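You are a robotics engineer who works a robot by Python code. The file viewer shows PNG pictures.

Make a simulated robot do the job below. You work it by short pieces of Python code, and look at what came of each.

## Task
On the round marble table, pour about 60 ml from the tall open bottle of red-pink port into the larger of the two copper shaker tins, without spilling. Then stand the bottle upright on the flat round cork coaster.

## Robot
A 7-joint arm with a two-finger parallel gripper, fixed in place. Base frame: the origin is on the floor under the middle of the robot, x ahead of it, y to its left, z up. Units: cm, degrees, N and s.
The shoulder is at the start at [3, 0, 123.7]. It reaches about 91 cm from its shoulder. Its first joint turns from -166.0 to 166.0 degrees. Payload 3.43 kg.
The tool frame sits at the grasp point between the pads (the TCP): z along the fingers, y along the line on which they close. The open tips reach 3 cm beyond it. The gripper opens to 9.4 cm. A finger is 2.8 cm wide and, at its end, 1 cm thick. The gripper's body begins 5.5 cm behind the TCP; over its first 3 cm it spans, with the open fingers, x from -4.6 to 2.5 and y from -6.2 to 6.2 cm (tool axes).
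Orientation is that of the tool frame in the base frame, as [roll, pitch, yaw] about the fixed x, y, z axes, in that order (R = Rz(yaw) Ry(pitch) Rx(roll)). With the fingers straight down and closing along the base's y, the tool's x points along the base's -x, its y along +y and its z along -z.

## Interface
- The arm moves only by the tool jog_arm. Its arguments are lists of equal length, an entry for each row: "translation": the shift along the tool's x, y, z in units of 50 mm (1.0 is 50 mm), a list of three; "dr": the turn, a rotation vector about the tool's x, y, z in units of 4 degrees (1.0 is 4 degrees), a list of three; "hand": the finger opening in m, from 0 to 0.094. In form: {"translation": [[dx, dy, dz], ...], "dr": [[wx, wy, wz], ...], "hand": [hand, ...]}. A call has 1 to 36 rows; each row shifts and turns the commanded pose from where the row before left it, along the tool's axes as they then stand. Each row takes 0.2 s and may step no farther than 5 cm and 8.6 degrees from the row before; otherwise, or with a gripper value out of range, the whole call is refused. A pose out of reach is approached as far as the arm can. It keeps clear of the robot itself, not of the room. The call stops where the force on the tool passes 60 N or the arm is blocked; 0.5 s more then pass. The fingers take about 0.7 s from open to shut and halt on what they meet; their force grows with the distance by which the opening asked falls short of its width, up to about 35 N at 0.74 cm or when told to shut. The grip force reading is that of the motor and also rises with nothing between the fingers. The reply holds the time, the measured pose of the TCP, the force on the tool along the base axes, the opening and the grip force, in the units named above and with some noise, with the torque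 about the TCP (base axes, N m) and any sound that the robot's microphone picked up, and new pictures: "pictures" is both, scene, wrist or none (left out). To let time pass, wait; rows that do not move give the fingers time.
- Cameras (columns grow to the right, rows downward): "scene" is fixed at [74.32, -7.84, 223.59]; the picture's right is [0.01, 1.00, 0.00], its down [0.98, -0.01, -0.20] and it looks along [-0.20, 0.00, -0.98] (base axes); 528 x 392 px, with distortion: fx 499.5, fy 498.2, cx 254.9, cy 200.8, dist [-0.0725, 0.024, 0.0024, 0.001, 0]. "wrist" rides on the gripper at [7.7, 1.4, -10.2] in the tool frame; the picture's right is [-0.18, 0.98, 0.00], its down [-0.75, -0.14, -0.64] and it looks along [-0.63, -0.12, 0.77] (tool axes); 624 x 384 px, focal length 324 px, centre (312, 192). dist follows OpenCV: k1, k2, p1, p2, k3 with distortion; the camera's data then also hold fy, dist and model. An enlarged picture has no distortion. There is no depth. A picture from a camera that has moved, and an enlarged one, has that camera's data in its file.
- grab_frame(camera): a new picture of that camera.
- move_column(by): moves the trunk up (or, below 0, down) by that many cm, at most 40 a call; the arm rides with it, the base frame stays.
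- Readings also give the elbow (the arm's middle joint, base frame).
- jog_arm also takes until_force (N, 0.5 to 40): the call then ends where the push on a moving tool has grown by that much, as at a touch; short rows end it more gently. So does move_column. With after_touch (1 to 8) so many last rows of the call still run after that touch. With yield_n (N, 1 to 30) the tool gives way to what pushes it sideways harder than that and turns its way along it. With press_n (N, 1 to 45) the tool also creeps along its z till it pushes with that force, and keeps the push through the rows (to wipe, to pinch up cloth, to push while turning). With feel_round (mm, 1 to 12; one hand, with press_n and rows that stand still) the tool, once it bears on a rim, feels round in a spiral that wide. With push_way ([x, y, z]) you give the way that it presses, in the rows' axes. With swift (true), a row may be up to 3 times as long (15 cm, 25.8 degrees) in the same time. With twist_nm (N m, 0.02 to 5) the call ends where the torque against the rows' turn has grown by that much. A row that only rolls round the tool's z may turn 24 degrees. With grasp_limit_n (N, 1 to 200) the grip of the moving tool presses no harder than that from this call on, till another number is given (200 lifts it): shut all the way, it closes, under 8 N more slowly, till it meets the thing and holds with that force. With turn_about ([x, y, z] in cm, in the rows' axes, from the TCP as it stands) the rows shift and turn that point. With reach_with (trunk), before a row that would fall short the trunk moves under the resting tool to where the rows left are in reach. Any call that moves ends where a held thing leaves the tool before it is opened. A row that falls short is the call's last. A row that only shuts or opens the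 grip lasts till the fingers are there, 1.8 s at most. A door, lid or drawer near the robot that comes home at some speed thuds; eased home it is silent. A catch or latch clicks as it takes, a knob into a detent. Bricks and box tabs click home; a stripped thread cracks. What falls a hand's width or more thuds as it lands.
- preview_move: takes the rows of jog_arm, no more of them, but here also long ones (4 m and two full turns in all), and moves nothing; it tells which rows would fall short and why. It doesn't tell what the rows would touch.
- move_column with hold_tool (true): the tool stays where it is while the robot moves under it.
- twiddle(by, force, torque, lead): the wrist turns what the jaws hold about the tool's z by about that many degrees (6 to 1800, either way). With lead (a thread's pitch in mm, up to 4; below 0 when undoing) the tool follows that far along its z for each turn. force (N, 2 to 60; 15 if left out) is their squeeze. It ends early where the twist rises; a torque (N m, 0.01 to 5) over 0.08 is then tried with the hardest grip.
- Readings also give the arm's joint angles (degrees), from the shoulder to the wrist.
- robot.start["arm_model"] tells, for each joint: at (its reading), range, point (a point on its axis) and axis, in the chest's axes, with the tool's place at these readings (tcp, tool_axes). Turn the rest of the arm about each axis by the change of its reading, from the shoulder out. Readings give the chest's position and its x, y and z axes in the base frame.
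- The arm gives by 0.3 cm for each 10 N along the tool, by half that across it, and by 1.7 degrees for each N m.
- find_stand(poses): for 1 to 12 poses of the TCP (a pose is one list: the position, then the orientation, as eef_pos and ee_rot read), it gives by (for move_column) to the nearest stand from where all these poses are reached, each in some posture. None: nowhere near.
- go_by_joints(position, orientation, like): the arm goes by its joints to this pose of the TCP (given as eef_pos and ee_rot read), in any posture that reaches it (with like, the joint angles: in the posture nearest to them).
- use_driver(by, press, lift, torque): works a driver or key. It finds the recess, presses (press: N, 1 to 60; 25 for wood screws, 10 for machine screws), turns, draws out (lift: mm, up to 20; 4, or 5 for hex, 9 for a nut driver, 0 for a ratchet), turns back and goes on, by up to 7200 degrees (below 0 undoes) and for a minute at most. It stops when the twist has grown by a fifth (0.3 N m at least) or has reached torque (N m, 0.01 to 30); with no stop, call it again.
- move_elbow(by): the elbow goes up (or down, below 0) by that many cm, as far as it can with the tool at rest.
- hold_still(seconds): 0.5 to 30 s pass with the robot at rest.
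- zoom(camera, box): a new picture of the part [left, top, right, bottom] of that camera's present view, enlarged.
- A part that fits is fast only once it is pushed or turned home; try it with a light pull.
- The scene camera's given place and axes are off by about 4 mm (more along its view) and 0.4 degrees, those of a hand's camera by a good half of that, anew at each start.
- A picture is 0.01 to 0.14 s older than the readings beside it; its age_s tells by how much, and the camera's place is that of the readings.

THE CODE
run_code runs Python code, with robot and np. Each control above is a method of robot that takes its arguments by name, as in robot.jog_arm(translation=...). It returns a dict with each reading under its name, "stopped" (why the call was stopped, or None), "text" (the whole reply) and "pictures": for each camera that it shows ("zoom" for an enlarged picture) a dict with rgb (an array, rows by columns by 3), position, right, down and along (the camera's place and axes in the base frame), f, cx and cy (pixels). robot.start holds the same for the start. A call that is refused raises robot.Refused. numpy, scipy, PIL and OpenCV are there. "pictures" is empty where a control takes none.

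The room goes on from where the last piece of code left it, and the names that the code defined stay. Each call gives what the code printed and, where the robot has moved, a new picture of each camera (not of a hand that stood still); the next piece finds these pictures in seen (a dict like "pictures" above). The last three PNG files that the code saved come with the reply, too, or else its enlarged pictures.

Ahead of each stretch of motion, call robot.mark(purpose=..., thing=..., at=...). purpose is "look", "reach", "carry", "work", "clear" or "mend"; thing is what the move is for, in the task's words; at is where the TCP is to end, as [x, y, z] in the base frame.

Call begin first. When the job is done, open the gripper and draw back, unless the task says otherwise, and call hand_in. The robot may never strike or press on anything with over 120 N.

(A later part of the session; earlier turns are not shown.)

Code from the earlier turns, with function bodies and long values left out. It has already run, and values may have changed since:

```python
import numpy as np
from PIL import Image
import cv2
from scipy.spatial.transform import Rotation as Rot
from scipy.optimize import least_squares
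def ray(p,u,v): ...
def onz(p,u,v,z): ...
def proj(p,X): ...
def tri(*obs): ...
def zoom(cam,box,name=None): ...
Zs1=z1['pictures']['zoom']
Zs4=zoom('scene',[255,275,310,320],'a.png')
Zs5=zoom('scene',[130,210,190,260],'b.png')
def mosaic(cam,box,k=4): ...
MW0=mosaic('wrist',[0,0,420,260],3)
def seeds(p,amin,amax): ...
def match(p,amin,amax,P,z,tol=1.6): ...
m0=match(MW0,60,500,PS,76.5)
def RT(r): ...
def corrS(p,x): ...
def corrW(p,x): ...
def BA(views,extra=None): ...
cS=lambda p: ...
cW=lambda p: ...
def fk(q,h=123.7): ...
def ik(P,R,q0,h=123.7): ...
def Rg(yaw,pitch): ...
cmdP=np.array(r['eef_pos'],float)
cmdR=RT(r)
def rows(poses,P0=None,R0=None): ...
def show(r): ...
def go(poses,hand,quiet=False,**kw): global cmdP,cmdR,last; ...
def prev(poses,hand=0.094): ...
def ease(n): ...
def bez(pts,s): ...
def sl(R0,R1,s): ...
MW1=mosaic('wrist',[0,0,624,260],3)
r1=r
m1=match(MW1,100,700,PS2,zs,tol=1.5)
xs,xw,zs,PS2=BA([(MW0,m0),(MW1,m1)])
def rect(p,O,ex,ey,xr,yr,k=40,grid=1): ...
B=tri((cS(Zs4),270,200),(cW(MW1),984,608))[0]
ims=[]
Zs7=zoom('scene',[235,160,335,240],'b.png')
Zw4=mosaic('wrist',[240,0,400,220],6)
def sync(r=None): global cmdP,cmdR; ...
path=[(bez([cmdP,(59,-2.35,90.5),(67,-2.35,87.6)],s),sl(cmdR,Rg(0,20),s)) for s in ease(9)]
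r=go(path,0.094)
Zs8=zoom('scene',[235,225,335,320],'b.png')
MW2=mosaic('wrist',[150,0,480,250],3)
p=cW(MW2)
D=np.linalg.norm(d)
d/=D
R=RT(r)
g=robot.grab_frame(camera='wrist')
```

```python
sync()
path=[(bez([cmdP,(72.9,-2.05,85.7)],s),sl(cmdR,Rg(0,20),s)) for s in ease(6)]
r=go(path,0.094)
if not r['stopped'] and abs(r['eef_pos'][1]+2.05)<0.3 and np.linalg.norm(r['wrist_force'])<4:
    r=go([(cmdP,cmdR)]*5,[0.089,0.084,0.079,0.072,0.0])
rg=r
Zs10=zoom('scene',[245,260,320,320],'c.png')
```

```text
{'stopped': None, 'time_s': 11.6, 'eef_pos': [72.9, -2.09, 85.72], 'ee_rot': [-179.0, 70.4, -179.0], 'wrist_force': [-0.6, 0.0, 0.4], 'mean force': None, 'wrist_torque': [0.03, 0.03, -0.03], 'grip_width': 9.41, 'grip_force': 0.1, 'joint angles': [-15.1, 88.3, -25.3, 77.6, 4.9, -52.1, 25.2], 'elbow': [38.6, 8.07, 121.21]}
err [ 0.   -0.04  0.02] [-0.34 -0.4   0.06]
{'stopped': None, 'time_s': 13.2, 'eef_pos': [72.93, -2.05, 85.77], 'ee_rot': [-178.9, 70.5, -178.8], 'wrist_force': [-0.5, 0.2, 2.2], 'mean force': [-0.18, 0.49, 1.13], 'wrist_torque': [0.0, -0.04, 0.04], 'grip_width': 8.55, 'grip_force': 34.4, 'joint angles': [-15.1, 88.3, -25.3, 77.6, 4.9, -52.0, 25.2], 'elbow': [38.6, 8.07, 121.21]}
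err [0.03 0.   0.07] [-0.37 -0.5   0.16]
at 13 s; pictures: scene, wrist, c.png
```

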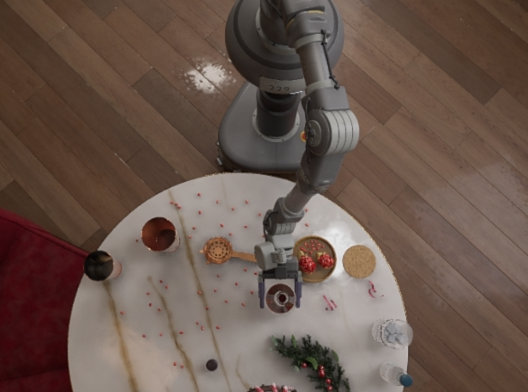

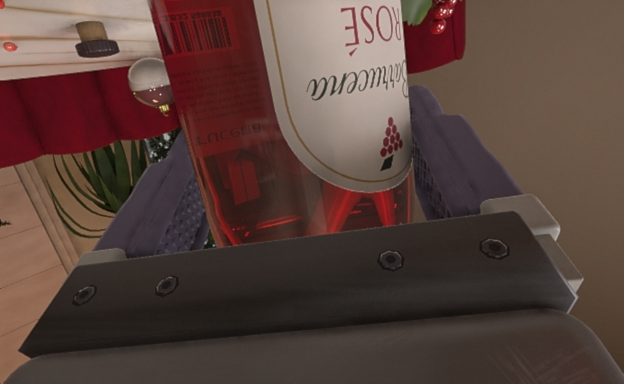

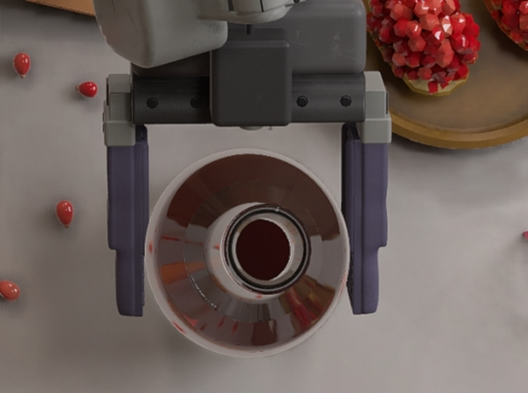

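```python
def big(p,s):
    q=dict(p);q['rgb']=cv2.resize(p['rgb'],None,fx=s,fy=s,interpolation=cv2.INTER_CUBIC);q['f']=p['f']*s;q['cx']=(p['cx']+.5)*s-.5;q['cy']=(p['cy']+.5)*s-.5;return q
def circ(c,r,n=180):
    t=np.linspace(0,2*np.pi,n);return np.array(c)+r*np.c_[np.cos(t),np.sin(t),0*t]
rimS=[(116,200),(256,53),(389,180),(245,324),(160,291),(322,70),(356,273),(153,100)]
rimW=[(0,474),(30,492),(52,522),(58,548),(47,571),(15,581)]
baseS=[(424,243),(330,333),(395,305),(413,200)]
baseW=[(133,317),(180,332),(205,360),(210,380),(110,321)]
def res(x):
    c=x[:2];o=[]
    for p,pts,z,rr,w in((cS(Zs5),rimS,x[2],x[3],1),(cW(MW0),rimW,x[2],x[3],.6),(cS(Zs5),baseS,75.2,x[4],1),(cW(MW0),baseW,75.0,x[4],.6)):
        o+=[w*(np.linalg.norm(onz(p,*u,z)[:2]-c)-rr) for u in pts]
    return np.array(o)
s=least_squares(res,[56,-34,92,4.6,3.3]);print(s.x,s.fun)
TIN=s.x[:3].copy();TR=s.x[3];TB=s.x[4]
T0=zoom('scene',[125,205,195,265]);
def draw(p,curves,col=(0,255,0)):
    im=np.clip((p['rgb']/255.)**0.7*255,0,255).astype(np.uint8)
    for c in curves:
        for u in proj(p,c): cv2.circle(im,(int(round(u[0])),int(round(u[1]))),1,col,-1)
    return im
Image.fromarray(draw(big(cS(T0),2),[circ(TIN,TR,60),circ([*TIN[:2],75.2],TB,60)])).save('a.png')
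Image.fromarray(draw(cW(MW0),[circ(TIN,TR,60),circ([*TIN[:2],75],TB,60)])[280:620,:400]).resize((800,680)).save('b.png')
# other tin
for z in(88,89,90,91): print(z,onz(cS(Zs1),122,257,z),np.linalg.norm(onz(cS(Zs1),62,257,z)-onz(cS(Zs1),183,257,z)))
print(onz(cS(Zs1),214,268,75.2),onz(cS(Zs1),176,309,75.2))
hh=np.array([0,12,13,14,15,16,17,18,19,20,21,22,23,25,28.3,28.4,29.3]);ro=np.array([4.16,4.16,4.13,4.02,3.8,3.45,3.0,2.55,2.15,1.85,1.68,1.57,1.5,1.48,1.48,1.6,1.6])
def vol(th,head=0,wall=0.3,h0=0.9,rl=1.1,com=False):
    h=np.linspace(h0,29.3,600);ri=np.where(h>24,rl,np.maximum(np.interp(h,hh,ro)-wall,rl));t=np.radians(th)
    u=np.clip(((29.3-h)*np.cos(t)-rl*np.sin(t)+head)/np.sin(t)/ri,-1,1)
    A=ri**2*(np.pi-np.arccos(u)+u*np.sqrt(1-u*u));V=np.trapezoid(A,h)
    return (V,np.trapezoid(A*h,h)/V) if com else V
def vup(l,wall=0.3,h0=0.9):
    h=np.linspace(h0,l,600);return np.trapezoid(np.pi*(np.interp(h,hh,ro)-wall)**2,h)
V0=vup(17.4);print(V0,[(l,round(V0-vup(l),1)) for l in (16.5,16,15.6,15.4,15.2,15)])
for th in range(66,86): print(th,[round(V0-vol(th,hd),1) for hd in (0,.1,.2,.4,.6)])
```

```text
[ 56.6  -34.51  92.11   4.63   3.23] [ 0.01  0.01  0.02 -0.   -0.02 -0.    0.02  0.   -0.08  0.1   0.   -0.06 -0.03  0.    0.02  0.09 -0.08  0.07 -0.1   0.01 -0.02 -0.04 -0.01]
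88 [ 64.65 -51.56  88.  ] 8.4570204225987
89 [ 64.72 -51.24  89.  ] 8.394604159943002
90 [ 64.79 -50.92  90.  ] 8.33218789728728
91 [ 64.86 -50.6   91.  ] 8.269771634631555
[ 64.62 -48.6   75.2 ] [ 67.69 -51.35  75.2 ]
722.005666354881 [(16.5, np.float64(21.0)), (16, np.float64(35.5)), (15.6, np.float64(48.5)), (15.4, np.float64(55.5)), (15.2, np.float64(62.7)), (15, np.float64(70.3))]
66 [np.float64(-65.4), np.float64(-66.3), np.float64(-67.2), np.float64(-68.9), np.float64(-70.4)]
67 [np.float64(-64.9), np.float64(-65.9), np.float64(-66.8), np.float64(-68.6), np.float64(-70.2)]
68 [np.float64(-64.4), np.float64(-65.4), np.float64(-66.4), np.float64(-68.3), np.float64(-69.9)]
69 [np.float64(-63.8), np.float64(-64.9), np.float64(-66.0), np.float64(-67.9), np.float64(-69.6)]
70 [np.float64(-63.2), np.float64(-64.3), np.float64(-65.5), np.float64(-67.5), np.float64(-69.3)]
71 [np.float64(-62.5), np.float64(-63.7), np.float64(-64.9), np.float64(-67.1), np.float64(-69.0)]
72 [np.float64(-61.7), np.float64(-63.0), np.float64(-64.2), np.float64(-66.5), np.float64(-68.6)]
73 [np.float64(-59.9), np.float64(-61.9), np.float64(-63.5), np.float64(-66.0), np.float64(-68.2)]
74 [np.float64(-55.5), np.float64(-58.6), np.float64(-61.3), np.float64(-65.2), np.float64(-67.7)]
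75 [np.float64(-47.8), np.float64(-52.3), np.float64(-56.3), np.float64(-62.5), np.float64(-66.8)]
76 [np.float64(-37.1), np.float64(-42.8), np.float64(-48.1), np.float64(-57.0), np.float64(-63.5)]
77 [np.float64(-23.1), np.float64(-30.0), np.float64(-36.4), np.float64(-48.0), np.float64(-57.4)]
78 [np.float64(-5.2), np.float64(-13.3), np.float64(-21.1), np.float64(-35.3), np.float64(-47.6)]
79 [np.float64(17.6), np.float64(8.0), np.float64(-1.2), np.float64(-18.3), np.float64(-33.5)]
80 [np.float64(46.5), np.float64(35.2), np.float64(24.3), np.float64(3.9), np.float64(-14.6)]
81 [np.float64(82.1), np.float64(69.4), np.float64(57.0), np.float64(32.9), np.float64(10.6)]
82 [np.float64(122.0), np.float64(108.4), np.float64(95.0), np.float64(68.7), np.float64(43.4)]
83 [np.float64(164.7), np.float64(150.6), np.float64(136.4), np.float64(108.5), np.float64(81.3)]
84 [np.float64(209.4), np.float64(194.9), np.float64(180.3), np.float64(151.3), np.float64(122.7)]
85 [np.float64(255.5), np.float64(240.7), np.float64(225.8), np.float64(196.0), np.float64(166.4)]
at 13 s; pictures: a.png, b.png
```

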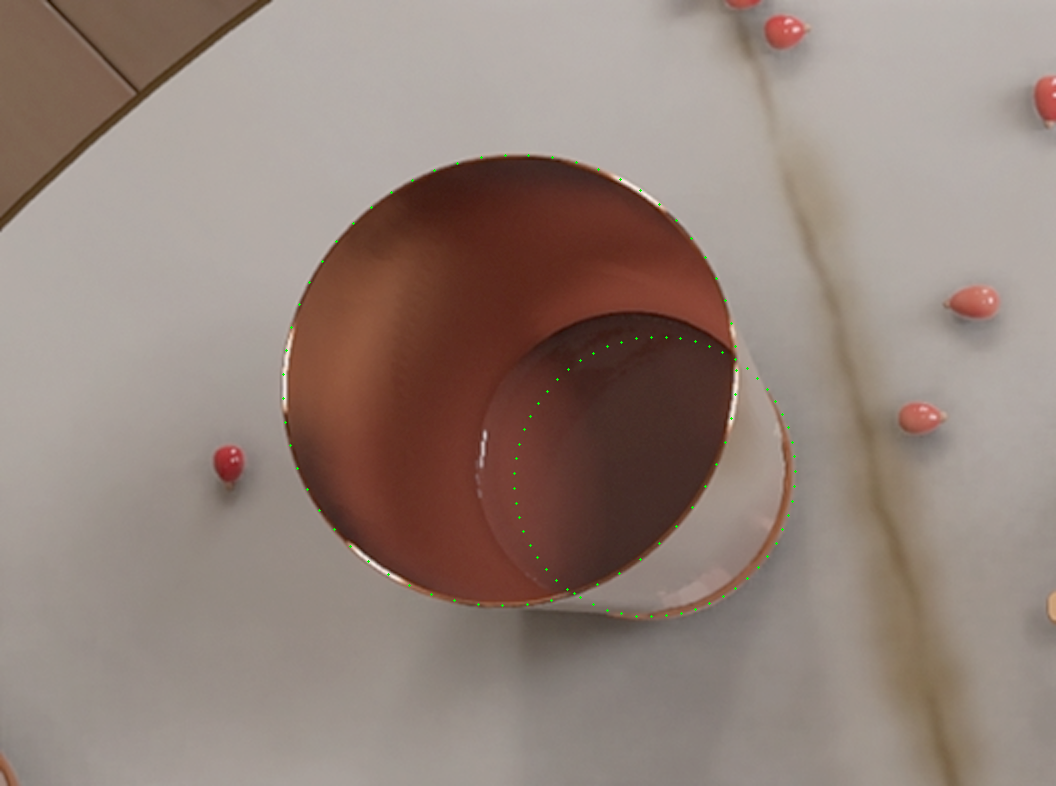

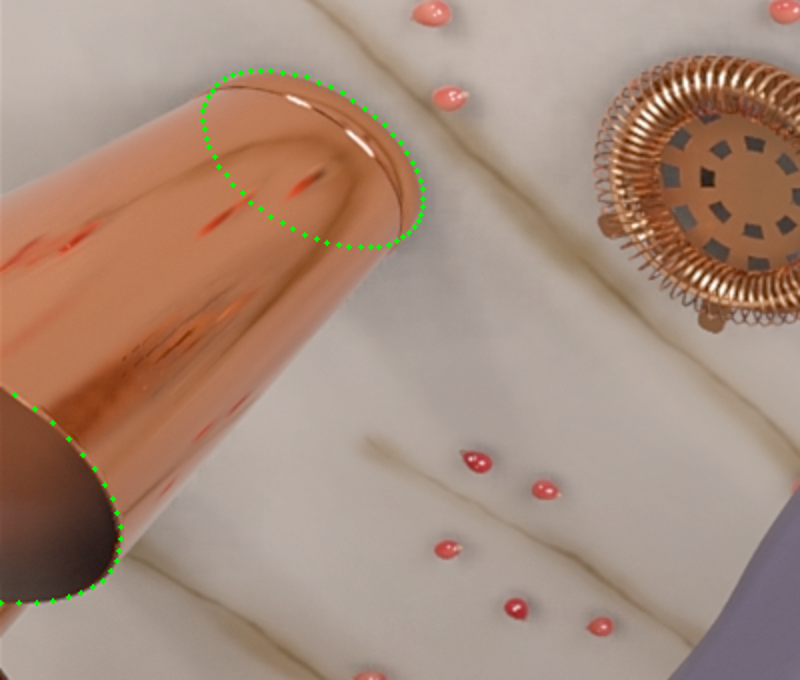

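```python
rin=lambda z:3.1+(4.55-3.1)*(z-75)/17.1
Tb=big(cS(T0),2)
edge0=[(477,465),(630,312),(530,347),(540,580),(730,352),(492,395)]
def level(p,pts):
    return np.array([least_squares(lambda z:np.linalg.norm(onz(p,*u,z[0])[:2]-TIN[:2])-rin(z[0]),[78.]).x[0] for u in pts])
print(level(Tb,edge0))
Rgr=RT(rg);Pgr=np.array(rg['eef_pos']);Bt=Rgr.T@(np.array([73.6,-2.05,75])-Pgr)   # bottle base in tool frame
def Rb(psi,th): return Rot.from_euler('xz',[th,psi],degrees=True).as_matrix()
LIP=np.array([0,-1.6,29.3])
def pose_lip(L,psi,th):
    R=Rb(psi,th)@Rgr;base=np.array(L)-Rb(psi,th)@LIP;return base-R@Bt,R
def bottle(P,R): return np.array(P)+R@Bt,R@Rgr.T
surf=np.vstack([circ([0,0,h],np.interp(h,hh,ro),37) for h in np.linspace(0,29.3,100)])
def clear(P,R):
    b,Q=bottle(P,R);X=b+surf@Q.T;rho=np.linalg.norm(X[:,:2]-TIN[:2],axis=1)
    return np.hypot(rho-TR,X[:,2]-TIN[2]).min(),X[:,2].min()-75,b+Q@LIP,np.degrees(np.arccos(Q[2,2]))
PSI=-30;DIR=Rb(PSI,90)@[0,0,1]
def pour_pose(th):
    L=TIN-DIR*1.0;L[2]=TIN[2]+1.3+3.6/np.tan(np.radians(th));return pose_lip(L,PSI,th)
sync()
lift=[(bez([cmdP,cmdP+[0,0,3],cmdP+[-0.3,-0.6,5]],s),cmdR) for s in ease(7)]
P1,R1=pour_pose(62)
carry=[(bez([lift[-1][0],lift[-1][0]+[-2,-5,3],P1+[1,2,3],P1],s),Rb(PSI*s,62*s**1.3)@Rgr) for s in ease(24)]
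q=np.array(rg['joint angles'])
for P,R in carry[::3]+[pour_pose(t) for t in(62,70,78,83)]:
    q,e=ik(P,R,q);print(P,clear(P,R),q)
prev(lift[-1:]+carry+[pour_pose(t) for t in(70,78,84)],0)
robot.mark(purpose='carry',thing='bottle of port',at=[float(v) for v in P1])
r=go(lift+[lift[-1]]*3,0.0)
Zs11=zoom('scene',[245,260,320,320],'c.png')
b,Q=bottle(r['eef_pos'],RT(r));print(proj(cS(Zs11),b+Q@[0,0,29.3]),proj(cS(Zs10),[73.6,-2.05,104.3]))
```

```text
[78.56 78.19 78.61 77.88 76.93 78.66]
[72.6  -2.73 90.82] (np.float64(27.099297080026936), np.float64(5.040471343960874), array([ 73.27,  -4.35, 109.34]), np.float64(0.06429767939581549)) [-15.84  81.16 -26.24  84.99   1.79 -52.62  26.78]
[72.15 -3.82 91.34] (np.float64(25.8729111763937), np.float64(5.429141062101181), array([ 72.73,  -6.12, 109.8 ]), np.float64(2.1035739812256535)) [-14.96  79.97 -25.72  86.63   2.09 -53.03  28.22]
[71.13 -6.13 91.94] (np.float64(23.16839402637293), np.float64(5.700333820306469), array([ 71.35, -10.32, 110.07]), np.float64(7.930108739248924)) [-12.17  78.14 -24.01  89.34   1.61 -54.66  32.55]
[69.61 -9.35 92.01] (np.float64(19.20614417233323), np.float64(5.492962084962613), array([ 68.89, -16.41, 109.22]), np.float64(17.392907751294025)) [ -7.29  76.93 -21.17  91.89   0.27 -57.93  39.71]
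[ 67.92 -12.83  91.37] (np.float64(14.600385266020597), np.float64(4.939599963567062), array([ 65.52, -23.04, 106.74]), np.float64(29.33632741373276)) [ -1.16  77.24 -17.61  93.16  -1.26 -62.44  48.61]
[ 66.46 -15.74  90.22] (np.float64(9.689540913460867), np.float64(4.4352922350206825), array([ 61.94, -28.57, 102.93]), np.float64(41.97181891488232)) [  4.84  79.06 -13.78  92.72  -2.19 -67.2   57.55]
[ 65.53 -17.57  89.03] (np.float64(4.803392408420573), np.float64(4.2410052183089135), array([ 59.06, -31.98,  98.87]), np.float64(53.11898910168656)) [  9.42  81.53 -10.17  91.11  -2.24 -71.17  64.89]
[ 65.14 -18.36  88.22] (np.float64(1.8555884726581788), np.float64(4.283267645362173), array([ 57.42, -33.42,  95.97]), np.float64(60.418822588139555)) [ 11.98  83.47  -7.62  89.51  -1.87 -73.62  69.36]
[ 65.07 -18.49  88.04] (np.float64(1.2480006016588208), np.float64(4.311720892719094), array([ 57.1 , -33.64,  95.33]), np.float64(61.999999999999986)) [ 12.49  83.92  -7.05  89.11  -1.75 -74.13  70.29]
[ 65.5  -17.75  89.89] (np.float64(1.3354186516656867), np.float64(7.296919100787534), array([ 57.1 , -33.64,  94.72]), np.float64(70.0)) [ 14.01  82.23  -4.53  90.39  -3.61 -76.33  75.64]
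[ 65.74 -17.32  91.89] (np.float64(1.3913172525838193), np.float64(10.58276278925642), array([ 57.1 , -33.64,  94.18]), np.float64(78.0)) [ 15.75  80.46  -2.09  91.86  -5.43 -78.58  81.05]
[ 65.81 -17.21  93.19] (np.float64(1.4065558257885473), np.float64(12.743764075361085), array([ 57.1 , -33.64,  93.86]), np.float64(83.0)) [ 16.95  79.34  -0.6   92.84  -6.54 -79.99  84.48]
every row is in reach
{'stopped': None, 'time_s': 16.2, 'eef_pos': [72.4, -2.86, 90.75], 'ee_rot': [-178.8, 70.3, -178.8], 'wrist_force': [0.3, 0.1, -13.0], 'mean force': [-0.1, -0.4, -11.8], 'wrist_torque': [-0.04, 0.06, 0.0], 'grip_width': 8.55, 'grip_force': 33.9, 'joint angles': [-15.6, 80.6, -25.9, 85.9, 1.3, -53.0, 26.5], 'elbow': [38.41, 7.96, 126.21]}
err [-0.23 -0.21 -0.02] [-0.04  0.2  -0.09]
[[257.47 231.95]] [[273.58 246.48]]
at 16 s; pictures: scene, wrist, c.png
```

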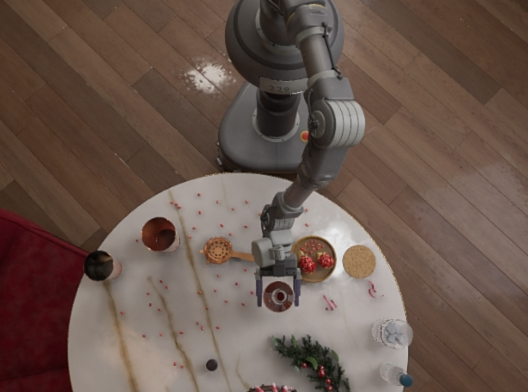

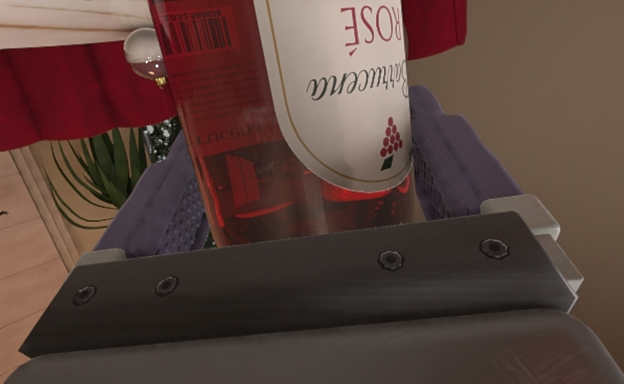

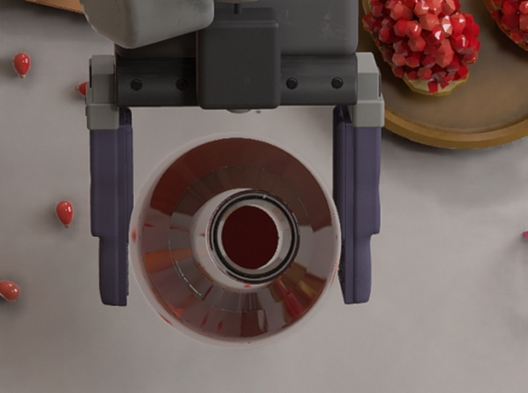

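```python
Wref=robot.grab_frame(camera='wrist')['pictures']['wrist']
def pour_pose(th):
    L=TIN-DIR*1.0+OFF;L[2]=TIN[2]+1.5+3.6/np.tan(np.radians(th))+max(0,76-th)*0.1;return pose_lip(L,PSI,th)
OFF=np.zeros(3)
P1,R1=pour_pose(62)
carry=[(bez([cmdP,cmdP+[-2,-5,1.5],P1+[1.5,3,2],P1],s),Rb(PSI*s,62*s**1.2)@Rgr) for s in ease(24)]
print(min(clear(*c)[0] for c in carry),min(clear(*c)[1] for c in carry))
robot.mark(purpose='carry',thing='bottle of port',at=[float(v) for v in P1])
r=go(carry,0.0)
print(clear(r['eef_pos'],RT(r)))
def view(name='a.png',dots=True,r=None):
    r=r or last
    p=big(cS(zoom('scene',[125,205,215,275])),2);b,Q=bottle(r['eef_pos'],RT(r))
    Image.fromarray(draw(p,[circ(TIN,TR,40),b+circ([0,0,29.3],1.6,30)@Q.T] if dots else [])).save(name);return p
V62=view()
```

```text
2.6562368276188284 5.014722414747766
{'stopped': None, 'time_s': 21.2, 'eef_pos': [64.94, -18.64, 89.62], 'ee_rot': [100.4, 26.8, 81.9], 'wrist_force': [0.3, 0.9, -12.5], 'mean force': None, 'wrist_torque': [-0.09, 0.19, 0.01], 'grip_width': 8.55, 'grip_force': 34.1, 'joint angles': [13.3, 80.9, -6.2, 92.4, -2.5, -74.3, 69.3], 'elbow': [38.64, -8.68, 125.37]}
err [-0.13 -0.15 -0.02] [-0.1   0.31 -0.18]
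(np.float64(2.5911275392423465), np.float64(5.856566315558666), array([ 56.96, -33.76,  96.98]), np.float64(61.75999835890266))
at 21 s; pictures: scene, wrist, a.png
```

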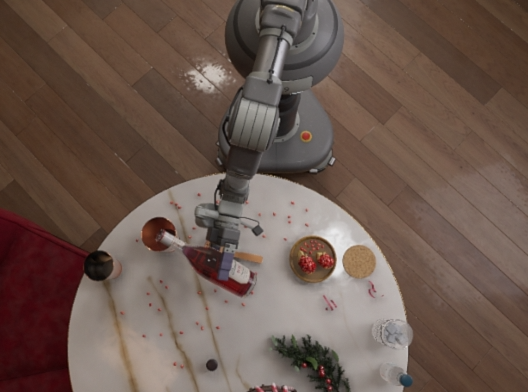

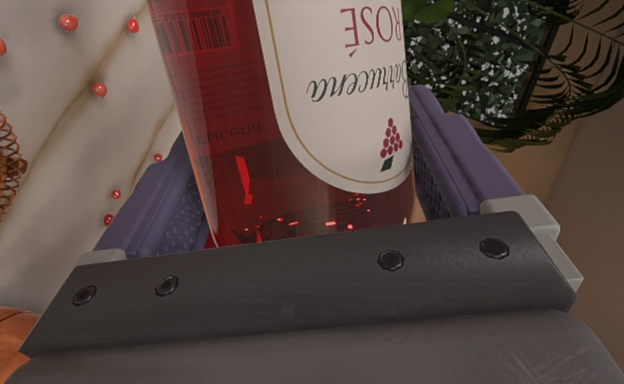

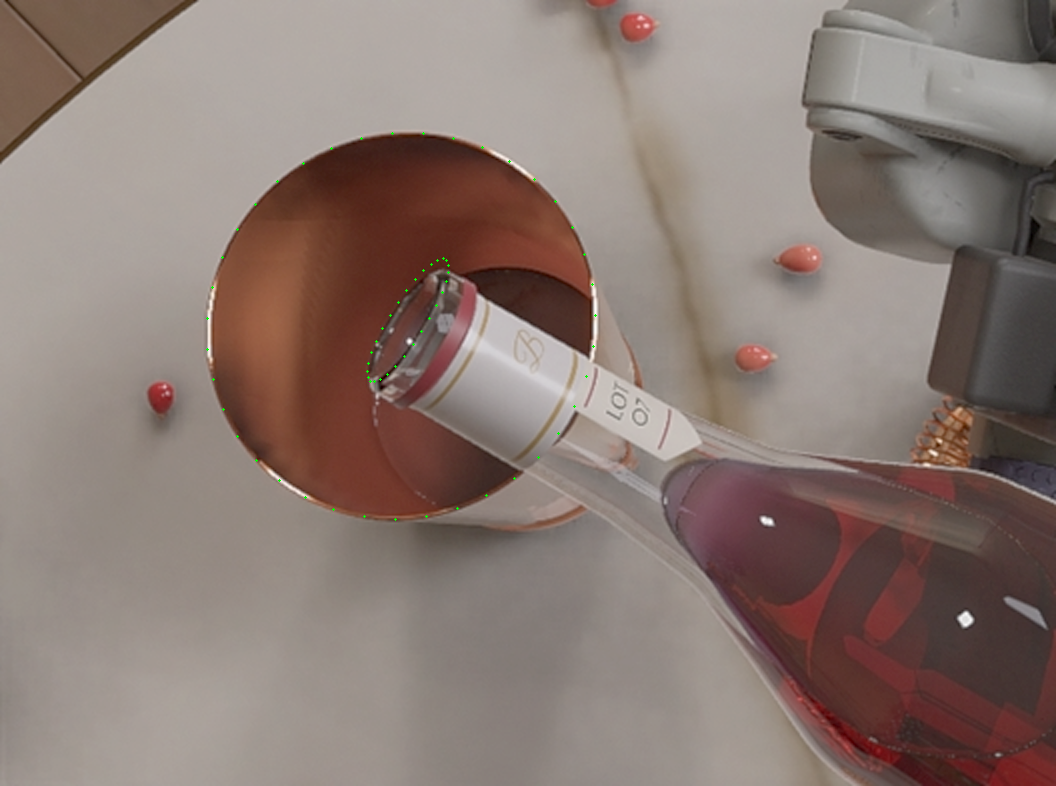

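```python
r=robot.hold_still(seconds=15);show(r);F0=np.array(r['mean force']);last=r
def tinpic(n=4):
    ps=[zoom('scene',[125,205,195,265]) for _ in range(n)];p=cS(ps[0]);p['rgb']=np.mean([q['rgb'] for q in ps],0).astype(np.float32);return p
AZ=np.arange(150,330,0.25);ZZ=np.arange(84,76,-0.02)
def unwrap(p):
    A,Z=np.meshgrid(np.radians(AZ),ZZ);X=np.stack([TIN[0]+rin(Z)*np.cos(A),TIN[1]+rin(Z)*np.sin(A),Z],-1)
    uv=proj(p,X.reshape(-1,3)).astype(np.float32);return cv2.remap(p['rgb'].astype(np.float32),uv[:,0].reshape(A.shape),uv[:,1].reshape(A.shape),cv2.INTER_CUBIC)
def uimg(u):
    im=np.clip((np.clip(u,0,255)/170.)**0.8*255,0,255).astype(np.uint8)
    for z in range(77,84): y=int((84-z)/.02);cv2.line(im,(0,y),(12,y),(0,255,0));cv2.line(im,(700,y),(720,y),(0,255,0));cv2.putText(im,str(z),(14,y+4),0,.4,(0,255,255))
    for a in range(160,330,20): cv2.putText(im,str(a),(int((a-150)*4)-10,12),0,.4,(0,255,255))
    return im
s=least_squares(lambda x:[np.linalg.norm(onz(Tb,*u,x[0])[:2]-TIN[:2])-x[1] for u in edge0],[78,3.3]);print(s.x,s.fun)
zl0,rl0=s.x
rin=lambda z:rl0+(4.55-rl0)*(z-zl0)/(TIN[2]-zl0)
TP0=tinpic()
Image.fromarray(np.vstack([uimg(unwrap(cS(T0))),uimg(unwrap(TP0))])).save('b.png')
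from scipy.optimize import brentq
th=clear(r['eef_pos'],RT(r))[3];hd=brentq(lambda h:vol(th,h)-V0,-10,1)
b,Q=bottle(r['eef_pos'],RT(r));zsurf=(b+Q@[0,-1.1,29.3])[2]+hd
inner=np.vstack([circ([0,0,h],max(np.interp(h,hh,ro)-.3,1.1),361) for h in np.linspace(5,29.3,120)])
X=b+inner@Q.T;X=X[np.abs(X[:,2]-zsurf)<0.02]
p=big(cS(zoom('scene',[150,220,240,290])),2);Image.fromarray(draw(p,[X])).save('a.png');print(th,hd,rin(75))
```

```text
{'stopped': None, 'time_s': 36.2, 'eef_pos': [64.94, -18.68, 89.6], 'ee_rot': [100.2, 26.5, 81.8], 'wrist_force': [-0.3, -0.5, -12.3], 'mean force': [0.01, 0.04, -12.08], 'wrist_torque': [-0.11, 0.11, -0.06], 'grip_width': 8.55, 'grip_force': 33.9, 'joint angles': [13.4, 81.0, -6.2, 92.3, -2.6, -74.4, 69.6], 'elbow': [38.48, -9.06, 125.6]}
[79.13  3.28] [ 0.01 -0.05  0.    0.03 -0.01  0.02]
62.105047399394785 -3.7914502645198875 2.8776002104713583
at 36 s; pictures: scene, wrist, b.png, a.png
```

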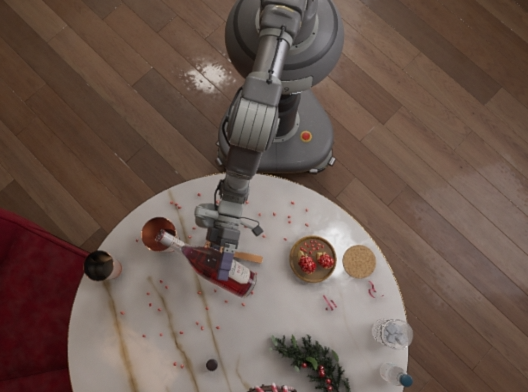

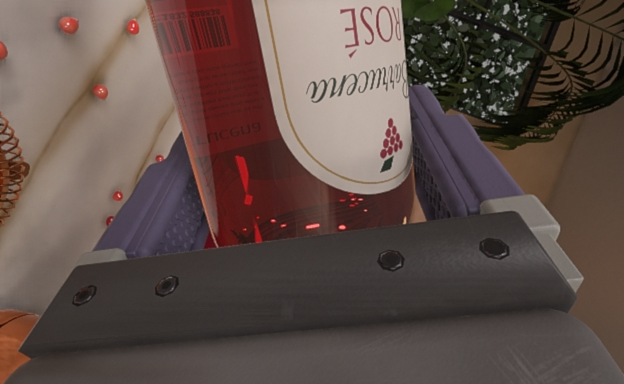

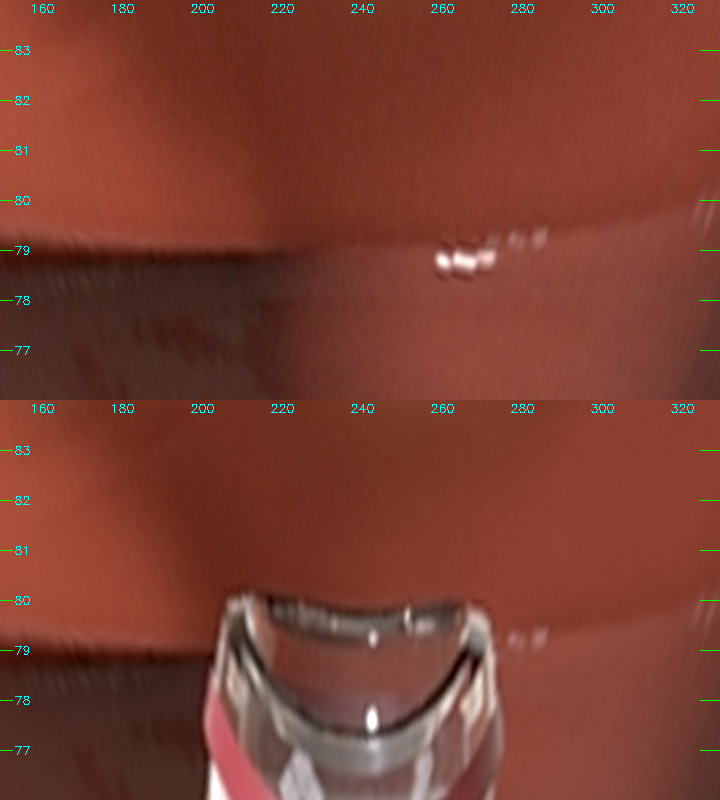

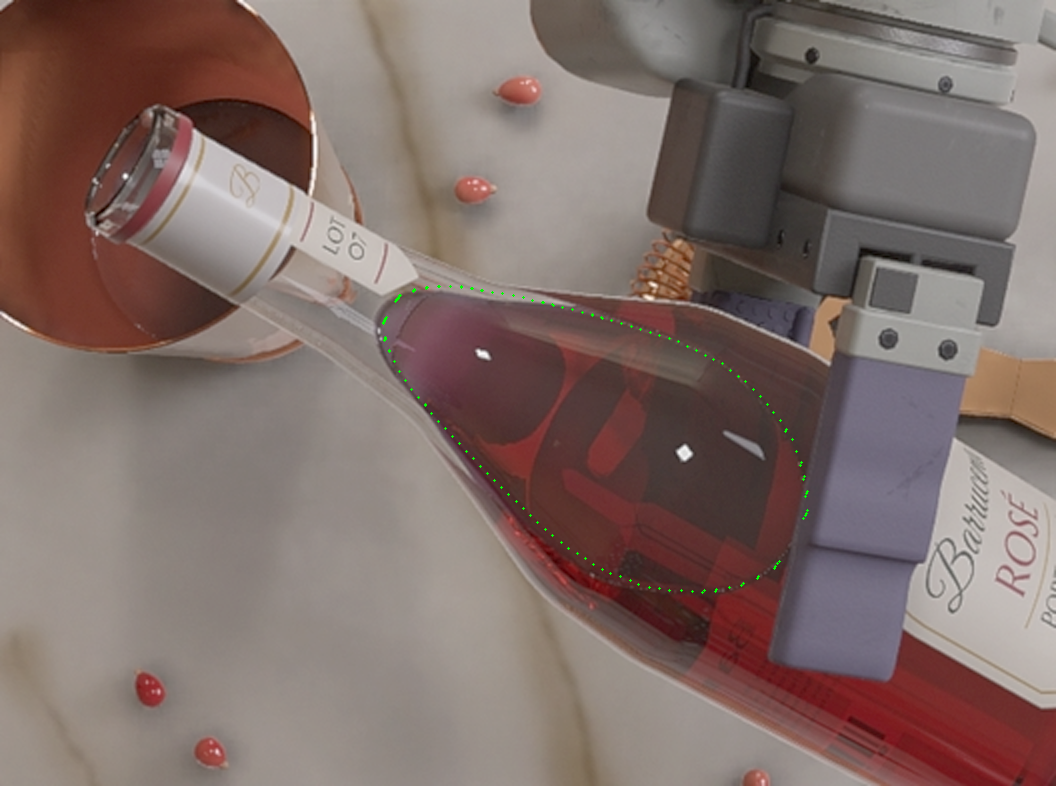

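```python
import time
from scipy.ndimage import gaussian_filter1d
AZ2=np.arange(166,196,1.0);ZZ2=np.arange(83.5,78,-0.02)
_A,_Z=np.meshgrid(np.radians(AZ2),ZZ2)
_uv=proj(TP0,np.stack([TIN[0]+rin(_Z)*np.cos(_A),TIN[1]+rin(_Z)*np.sin(_A),_Z],-1).reshape(-1,3)).astype(np.float32)
_u,_v=_uv[:,0].reshape(_A.shape),_uv[:,1].reshape(_A.shape)
def edge(rgb):
    u=cv2.remap(rgb[...,0].astype(np.float32),_u,_v,cv2.INTER_CUBIC)
    zs_=[];gs=[]
    for k in range(3):
        g=-gaussian_filter1d(u[:,k*10:k*10+10].mean(1),5,order=1);i=g.argmax();zs_.append(ZZ2[i]);gs.append(g[i])
    return np.array(zs_),np.array(gs)
E0,G0=edge(TP0['rgb'])
def gauge(rgb):
    e,g=edge(rgb);dz=np.median(e-E0);return np.pi*rin(zl0+dz/2)**2*dz,e-E0,g
print(E0,G0,gauge(T0['rgb']))
for i in range(4):
    t=time.time();p=zoom('scene',[125,205,195,265]);t1=time.time();print(gauge(p['rgb']),t1-t,time.time()-t1)
for t in(62,70,76,80,82): print(clear(*pour_pose(t)))
```

```text
[79.06 79.04 79.  ] [3.1  3.03 3.  ] (np.float64(0.0), array([0.02, 0.  , 0.  ]), array([3.  , 2.96, 3.09], dtype=float32))
(np.float64(0.0), array([0., 0., 0.]), array([3.11, 3.03, 2.97], dtype=float32)) 0.7783138751983643 0.0008006095886230469
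(np.float64(0.0), array([0.02, 0.  , 0.  ]), array([3.09, 3.03, 2.98], dtype=float32)) 0.39652204513549805 0.0008192062377929688
(np.float64(0.0), array([0.02, 0.  , 0.  ]), array([3.07, 3.03, 2.97], dtype=float32)) 0.32402515411376953 0.0008318424224853516
(np.float64(0.0), array([0.02, 0.  , 0.  ]), array([3.07, 3.02, 2.98], dtype=float32)) 0.2966172695159912 0.0008144378662109375
(np.float64(2.6562368276188284), np.float64(5.911720892719103), array([ 57.1 , -33.64,  96.93]), np.float64(61.999999999999986))
(np.float64(2.0833863834796635), np.float64(8.096919100787531), array([ 57.1 , -33.64,  95.52]), np.float64(70.0))
(np.float64(1.5678600524750619), np.float64(9.938741775981867), array([ 57.1 , -33.64,  94.51]), np.float64(76.0))
(np.float64(1.5946563184391602), np.float64(11.63920724328139), array([ 57.1 , -33.64,  94.25]), np.float64(80.0))
(np.float64(1.6010470907310068), np.float64(12.506518456903507), array([ 57.1 , -33.64,  94.12]), np.float64(82.0))
at 36 s; pictures: 096_zoom.png, 097_zoom.png, 098_zoom.png
```

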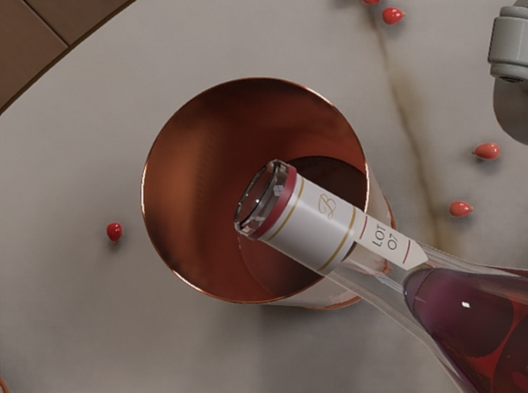

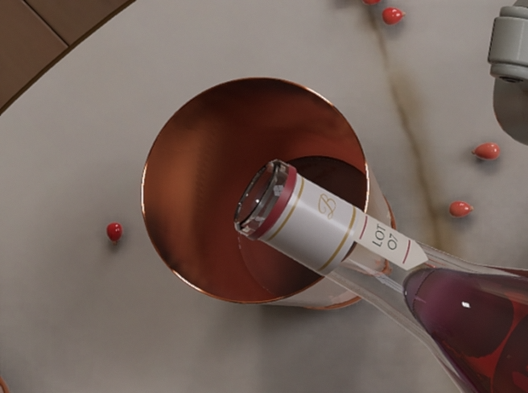

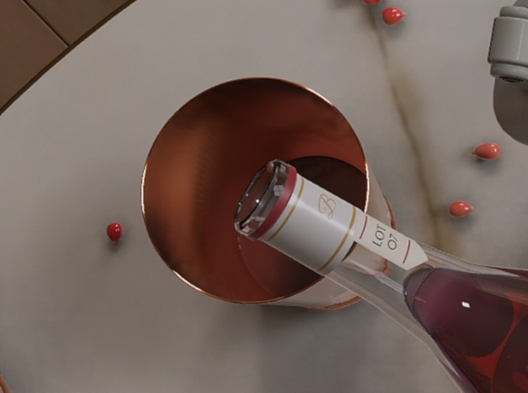

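```python
LOG=[];PICS=[]
def sample(r):
    z=robot.zoom(camera='scene',box=[125,205,195,265]);p=z['pictures']['zoom'];V,e,g=gauge(p['rgb']);PICS.append(p['rgb'])
    Q=RT(r)@Rgr.T
    LOG.append((r['time_s'],V,th,float(np.degrees(np.arccos(Q[2,2]))),e,g,r.get('mean force')));return V
def tilt_back(wait=0):
    global th
    fr=np.cumsum([2,3.5,4,3.6,2.8,1.8,1,0.4]);fr/=fr[-1]
    r=go([pour_pose(th)]*wait+[pour_pose(th+(62-th)*f) for f in fr],0.0,quiet=True);th=62;return r
def pour_loop(r,th0,cap,target=60):
    global th,last
    t0=r['time_s'];n0=len(LOG)
    while True:
        V=sample(r);t=r['time_s']
        if r['stopped']: tilt_back();return 'stopped'
        k=max(n0,len(LOG)-3)
        rate=(V-LOG[k][1])/(t-LOG[k][0]) if k<len(LOG)-1 else V/0.8
        rem=(target-V)/max(rate,0.5)-0.7
        if rem<0.9: sample(tilt_back(int(max(0,round(rem/0.2)))));return 'done'
        if t-t0>2.5 and V<3: return 'no flow seen'
        if t-t0>14 or (V>8 and rate<-3): sample(tilt_back());return 'unsure'
        want=min(cap,th0+max(V,0)/30,th+0.5)
        if rate<10 and want>th+0.1:
            r=go([pour_pose((th+want)/2),pour_pose(want)],0.0,quiet=True);th=want
        else: r=robot.hold_still(seconds=0.5);last=r
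robot.mark(purpose='work',thing='pour port into the larger copper shaker tin',at=[float(v) for v in pour_pose(81)[0]])
st=np.array([.4,.9,1.3,1.5,1.5,1.5,1.5,1.4,1.3,1.2,1.1,1,.9,.8,.7,.6,.4,.2]);ths=62+np.cumsum(st)*(80.2-62)/st.sum()
r=go([pour_pose(t) for t in ths],0.0,quiet=True);th=80.2
why=pour_loop(r,80.2,82.2);print(why)
for l in LOG: print(l)
def sheet(idx,name):
    ims=[np.clip((PICS[i][60:330,125:415]/255.)**0.7*255,0,255).astype(np.uint8) for i in idx]
    while len(ims)%4: ims.append(ims[0]*0)
    Image.fromarray(np.vstack([np.hstack(ims[i:i+4]) for i in range(0,len(ims),4)])).save(name)
sheet(range(len(PICS)),'b.png');show(last)
```

```text
done
(40.1, np.float64(-10.719786902857079), 80.2, 80.14882755584459, array([-0.34, -0.32, -0.32]), array([2.33, 2.79, 3.42], dtype=float32), None)
(40.6, np.float64(-2.025629887841855), 80.2, 80.27630697951903, array([-0.12,  0.  , -0.06]), array([0.33, 0.99, 0.65], dtype=float32), [0.05, -0.01, -11.72])
(41.2, np.float64(2.032882644969997), 80.2, 80.27630697951903, array([0.02, 0.06, 0.1 ]), array([2.93, 3.3 , 3.46], dtype=float32), [-0.12, 0.08, -11.63])
(41.8, np.float64(10.237135211674799), 80.2, 80.27630697951903, array([0.38, 0.26, 0.3 ]), array([1.53, 0.85, 4.2 ], dtype=float32), [0.65, 0.12, -11.83])
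(42.4, np.float64(8.175144330420542), 80.2, 80.27630697951903, array([0.24, 0.22, 0.26]), array([3.74, 3.63, 3.43], dtype=float32), [0.03, -0.08, -11.69])
(43.0, np.float64(14.383030778002464), np.float64(80.47250481101402), 80.27630697951903, array([0.42, 0.42, 0.5 ]), array([1.2 , 3.47, 3.15], dtype=float32), None)
(43.6, np.float64(16.466954904630185), np.float64(80.67943435926675), 80.68612459044499, array([0.48, 0.48, 0.52]), array([2.63, 3.92, 4.39], dtype=float32), None)
(44.2, np.float64(16.466954904630185), np.float64(80.67943435926675), 80.68612459044499, array([0.46, 0.48, 0.58]), array([3.18, 3.64, 3.74], dtype=float32), [-0.18, -0.25, -11.53])
(44.8, np.float64(19.956456634605736), np.float64(80.67943435926675), 80.68612459044499, array([ 0.58, -0.9 ,  0.76]), array([1.19, 0.53, 1.04], dtype=float32), [-0.21, 0.12, -12.1])
(45.3, np.float64(23.466365933027866), np.float64(80.86521522115353), 80.78024282589577, array([0.6 , 0.68, 0.8 ]), array([1.2 , 1.47, 1.12], dtype=float32), None)
(46.3, np.float64(24.87605385236772), np.float64(80.9822121977676), 81.09599574037415, array([0.72, 0.72, 0.84]), array([2.62, 1.16, 1.52], dtype=float32), None)
(46.8, np.float64(31.973680430033557), np.float64(80.9822121977676), 81.06261679360423, array([0.84, 0.92, 0.96]), array([2.13, 2.63, 2.53], dtype=float32), [0.03, -0.16, -11.44])
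(47.5, np.float64(34.1189892749539), np.float64(81.26578934766779), 81.09599574037415, array([0.9 , 0.98, 1.02]), array([3.23, 3.01, 3.24], dtype=float32), None)
(48.0, np.float64(39.87607340931489), np.float64(81.26578934766779), 81.09599574037415, array([1.1 , 1.14, 1.2 ]), array([1.95, 3.44, 3.18], dtype=float32), [-0.32, 0.65, -11.4])
(48.7, np.float64(52.28571321624279), np.float64(81.52920244697717), 81.37839841669114, array([1.48, 1.34, 1.48]), array([1.89, 2.07, 2.29], dtype=float32), None)
(50.7, np.float64(45.68604609048013), 62, 62.13108577989378, array([1.26, 1.3 , 1.36]), array([3.62, 3.34, 3.84], dtype=float32), None)
{'stopped': None, 'time_s': 50.7, 'eef_pos': [65.05, -18.59, 89.64], 'ee_rot': [100.4, 26.4, 81.9], 'wrist_force': [0.9, 0.2, -11.9], 'mean force': None, 'wrist_torque': [-0.14, 0.16, 0.01], 'grip_width': 8.55, 'grip_force': 33.7, 'joint angles': [13.3, 81.2, -6.2, 92.0, -2.5, -74.1, 69.7], 'elbow': [38.3, -8.86, 125.72]}
at 51 s; pictures: scene, wrist, b.png
```

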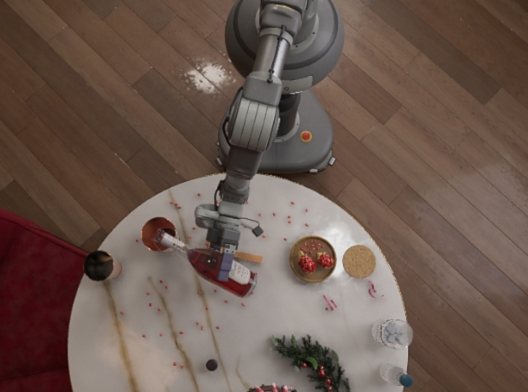

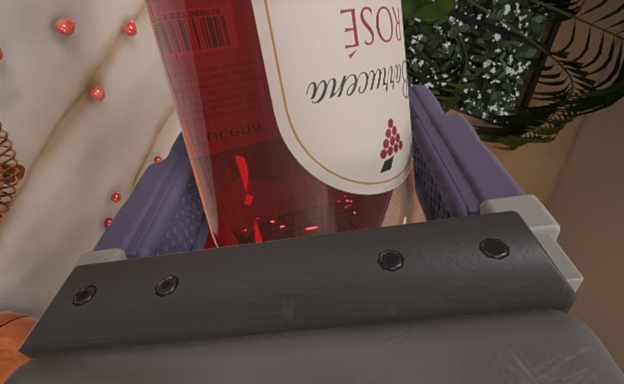

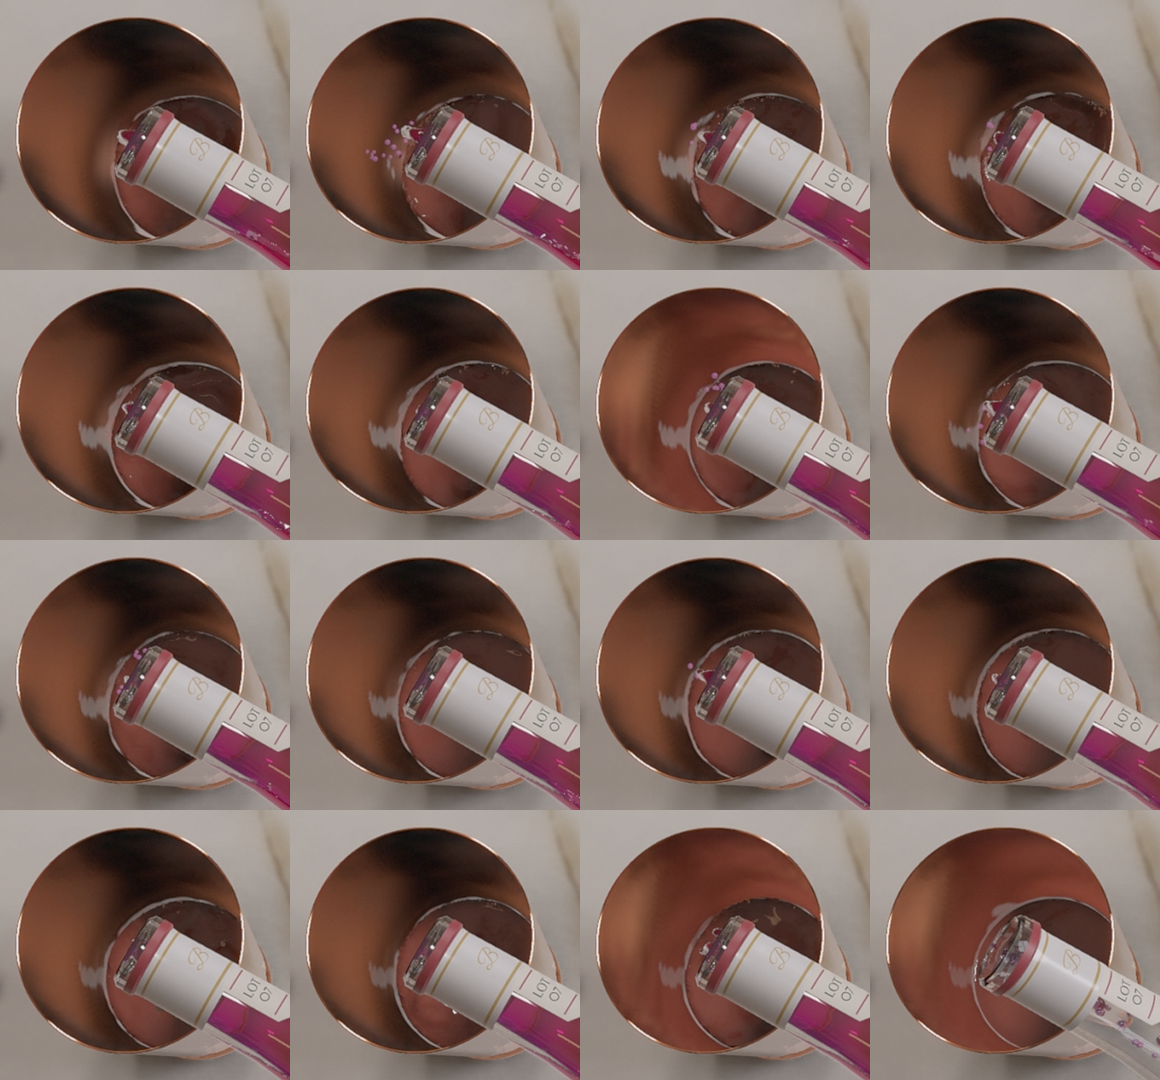

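```python
r=robot.hold_still(seconds=15);show(r);F1=np.array(r['mean force']);last=r;print('dF',F1-F0,(F1-F0)[2]/9.81*1000)
TP1=tinpic();print(gauge(TP1['rgb']))
Image.fromarray(np.vstack([uimg(unwrap(TP0)),uimg(unwrap(TP1))])).save('b.png')
def outline(r,V,wall=.3):
    b,Q=bottle(r['eef_pos'],RT(r));t=np.degrees(np.arccos(Q[2,2]));hd=brentq(lambda h:vol(t,h)-V,-10,1);zsurf=(b+Q@[0,-1.1,29.3])[2]+hd
    X=b+inner@Q.T;return X[np.abs(X[:,2]-zsurf)<0.012]
pB0=p;pB1=big(cS(zoom('scene',[150,220,240,290])),2);Image.fromarray(draw(pB1,[outline(r,V0-60)])).save('a.png')
Wp1=mosaic('wrist',[300,120,440,240],6);Image.fromarray(draw(cW(Wp1),[outline(r,V0-v) for v in(40,50,60,70)])).save('c.png');rp1=r
```

```text
{'stopped': None, 'time_s': 65.7, 'eef_pos': [65.05, -18.57, 89.64], 'ee_rot': [100.4, 26.4, 81.9], 'wrist_force': [-0.7, -0.1, -11.3], 'mean force': [0.02, 0.02, -11.41], 'wrist_torque': [-0.16, 0.17, -0.02], 'grip_width': 8.55, 'grip_force': 34.0, 'joint angles': [13.3, 81.2, -6.2, 92.0, -2.5, -74.1, 69.8], 'elbow': [38.3, -8.86, 125.72]}
dF [ 0.01 -0.02  0.67] 68.29765545361876
(np.float64(53.02316728333168), array([1.44, 1.5 , 1.52]), array([1.73, 1.97, 2.18], dtype=float32))
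at 66 s; pictures: scene, wrist, b.png, a.png, c.png
```

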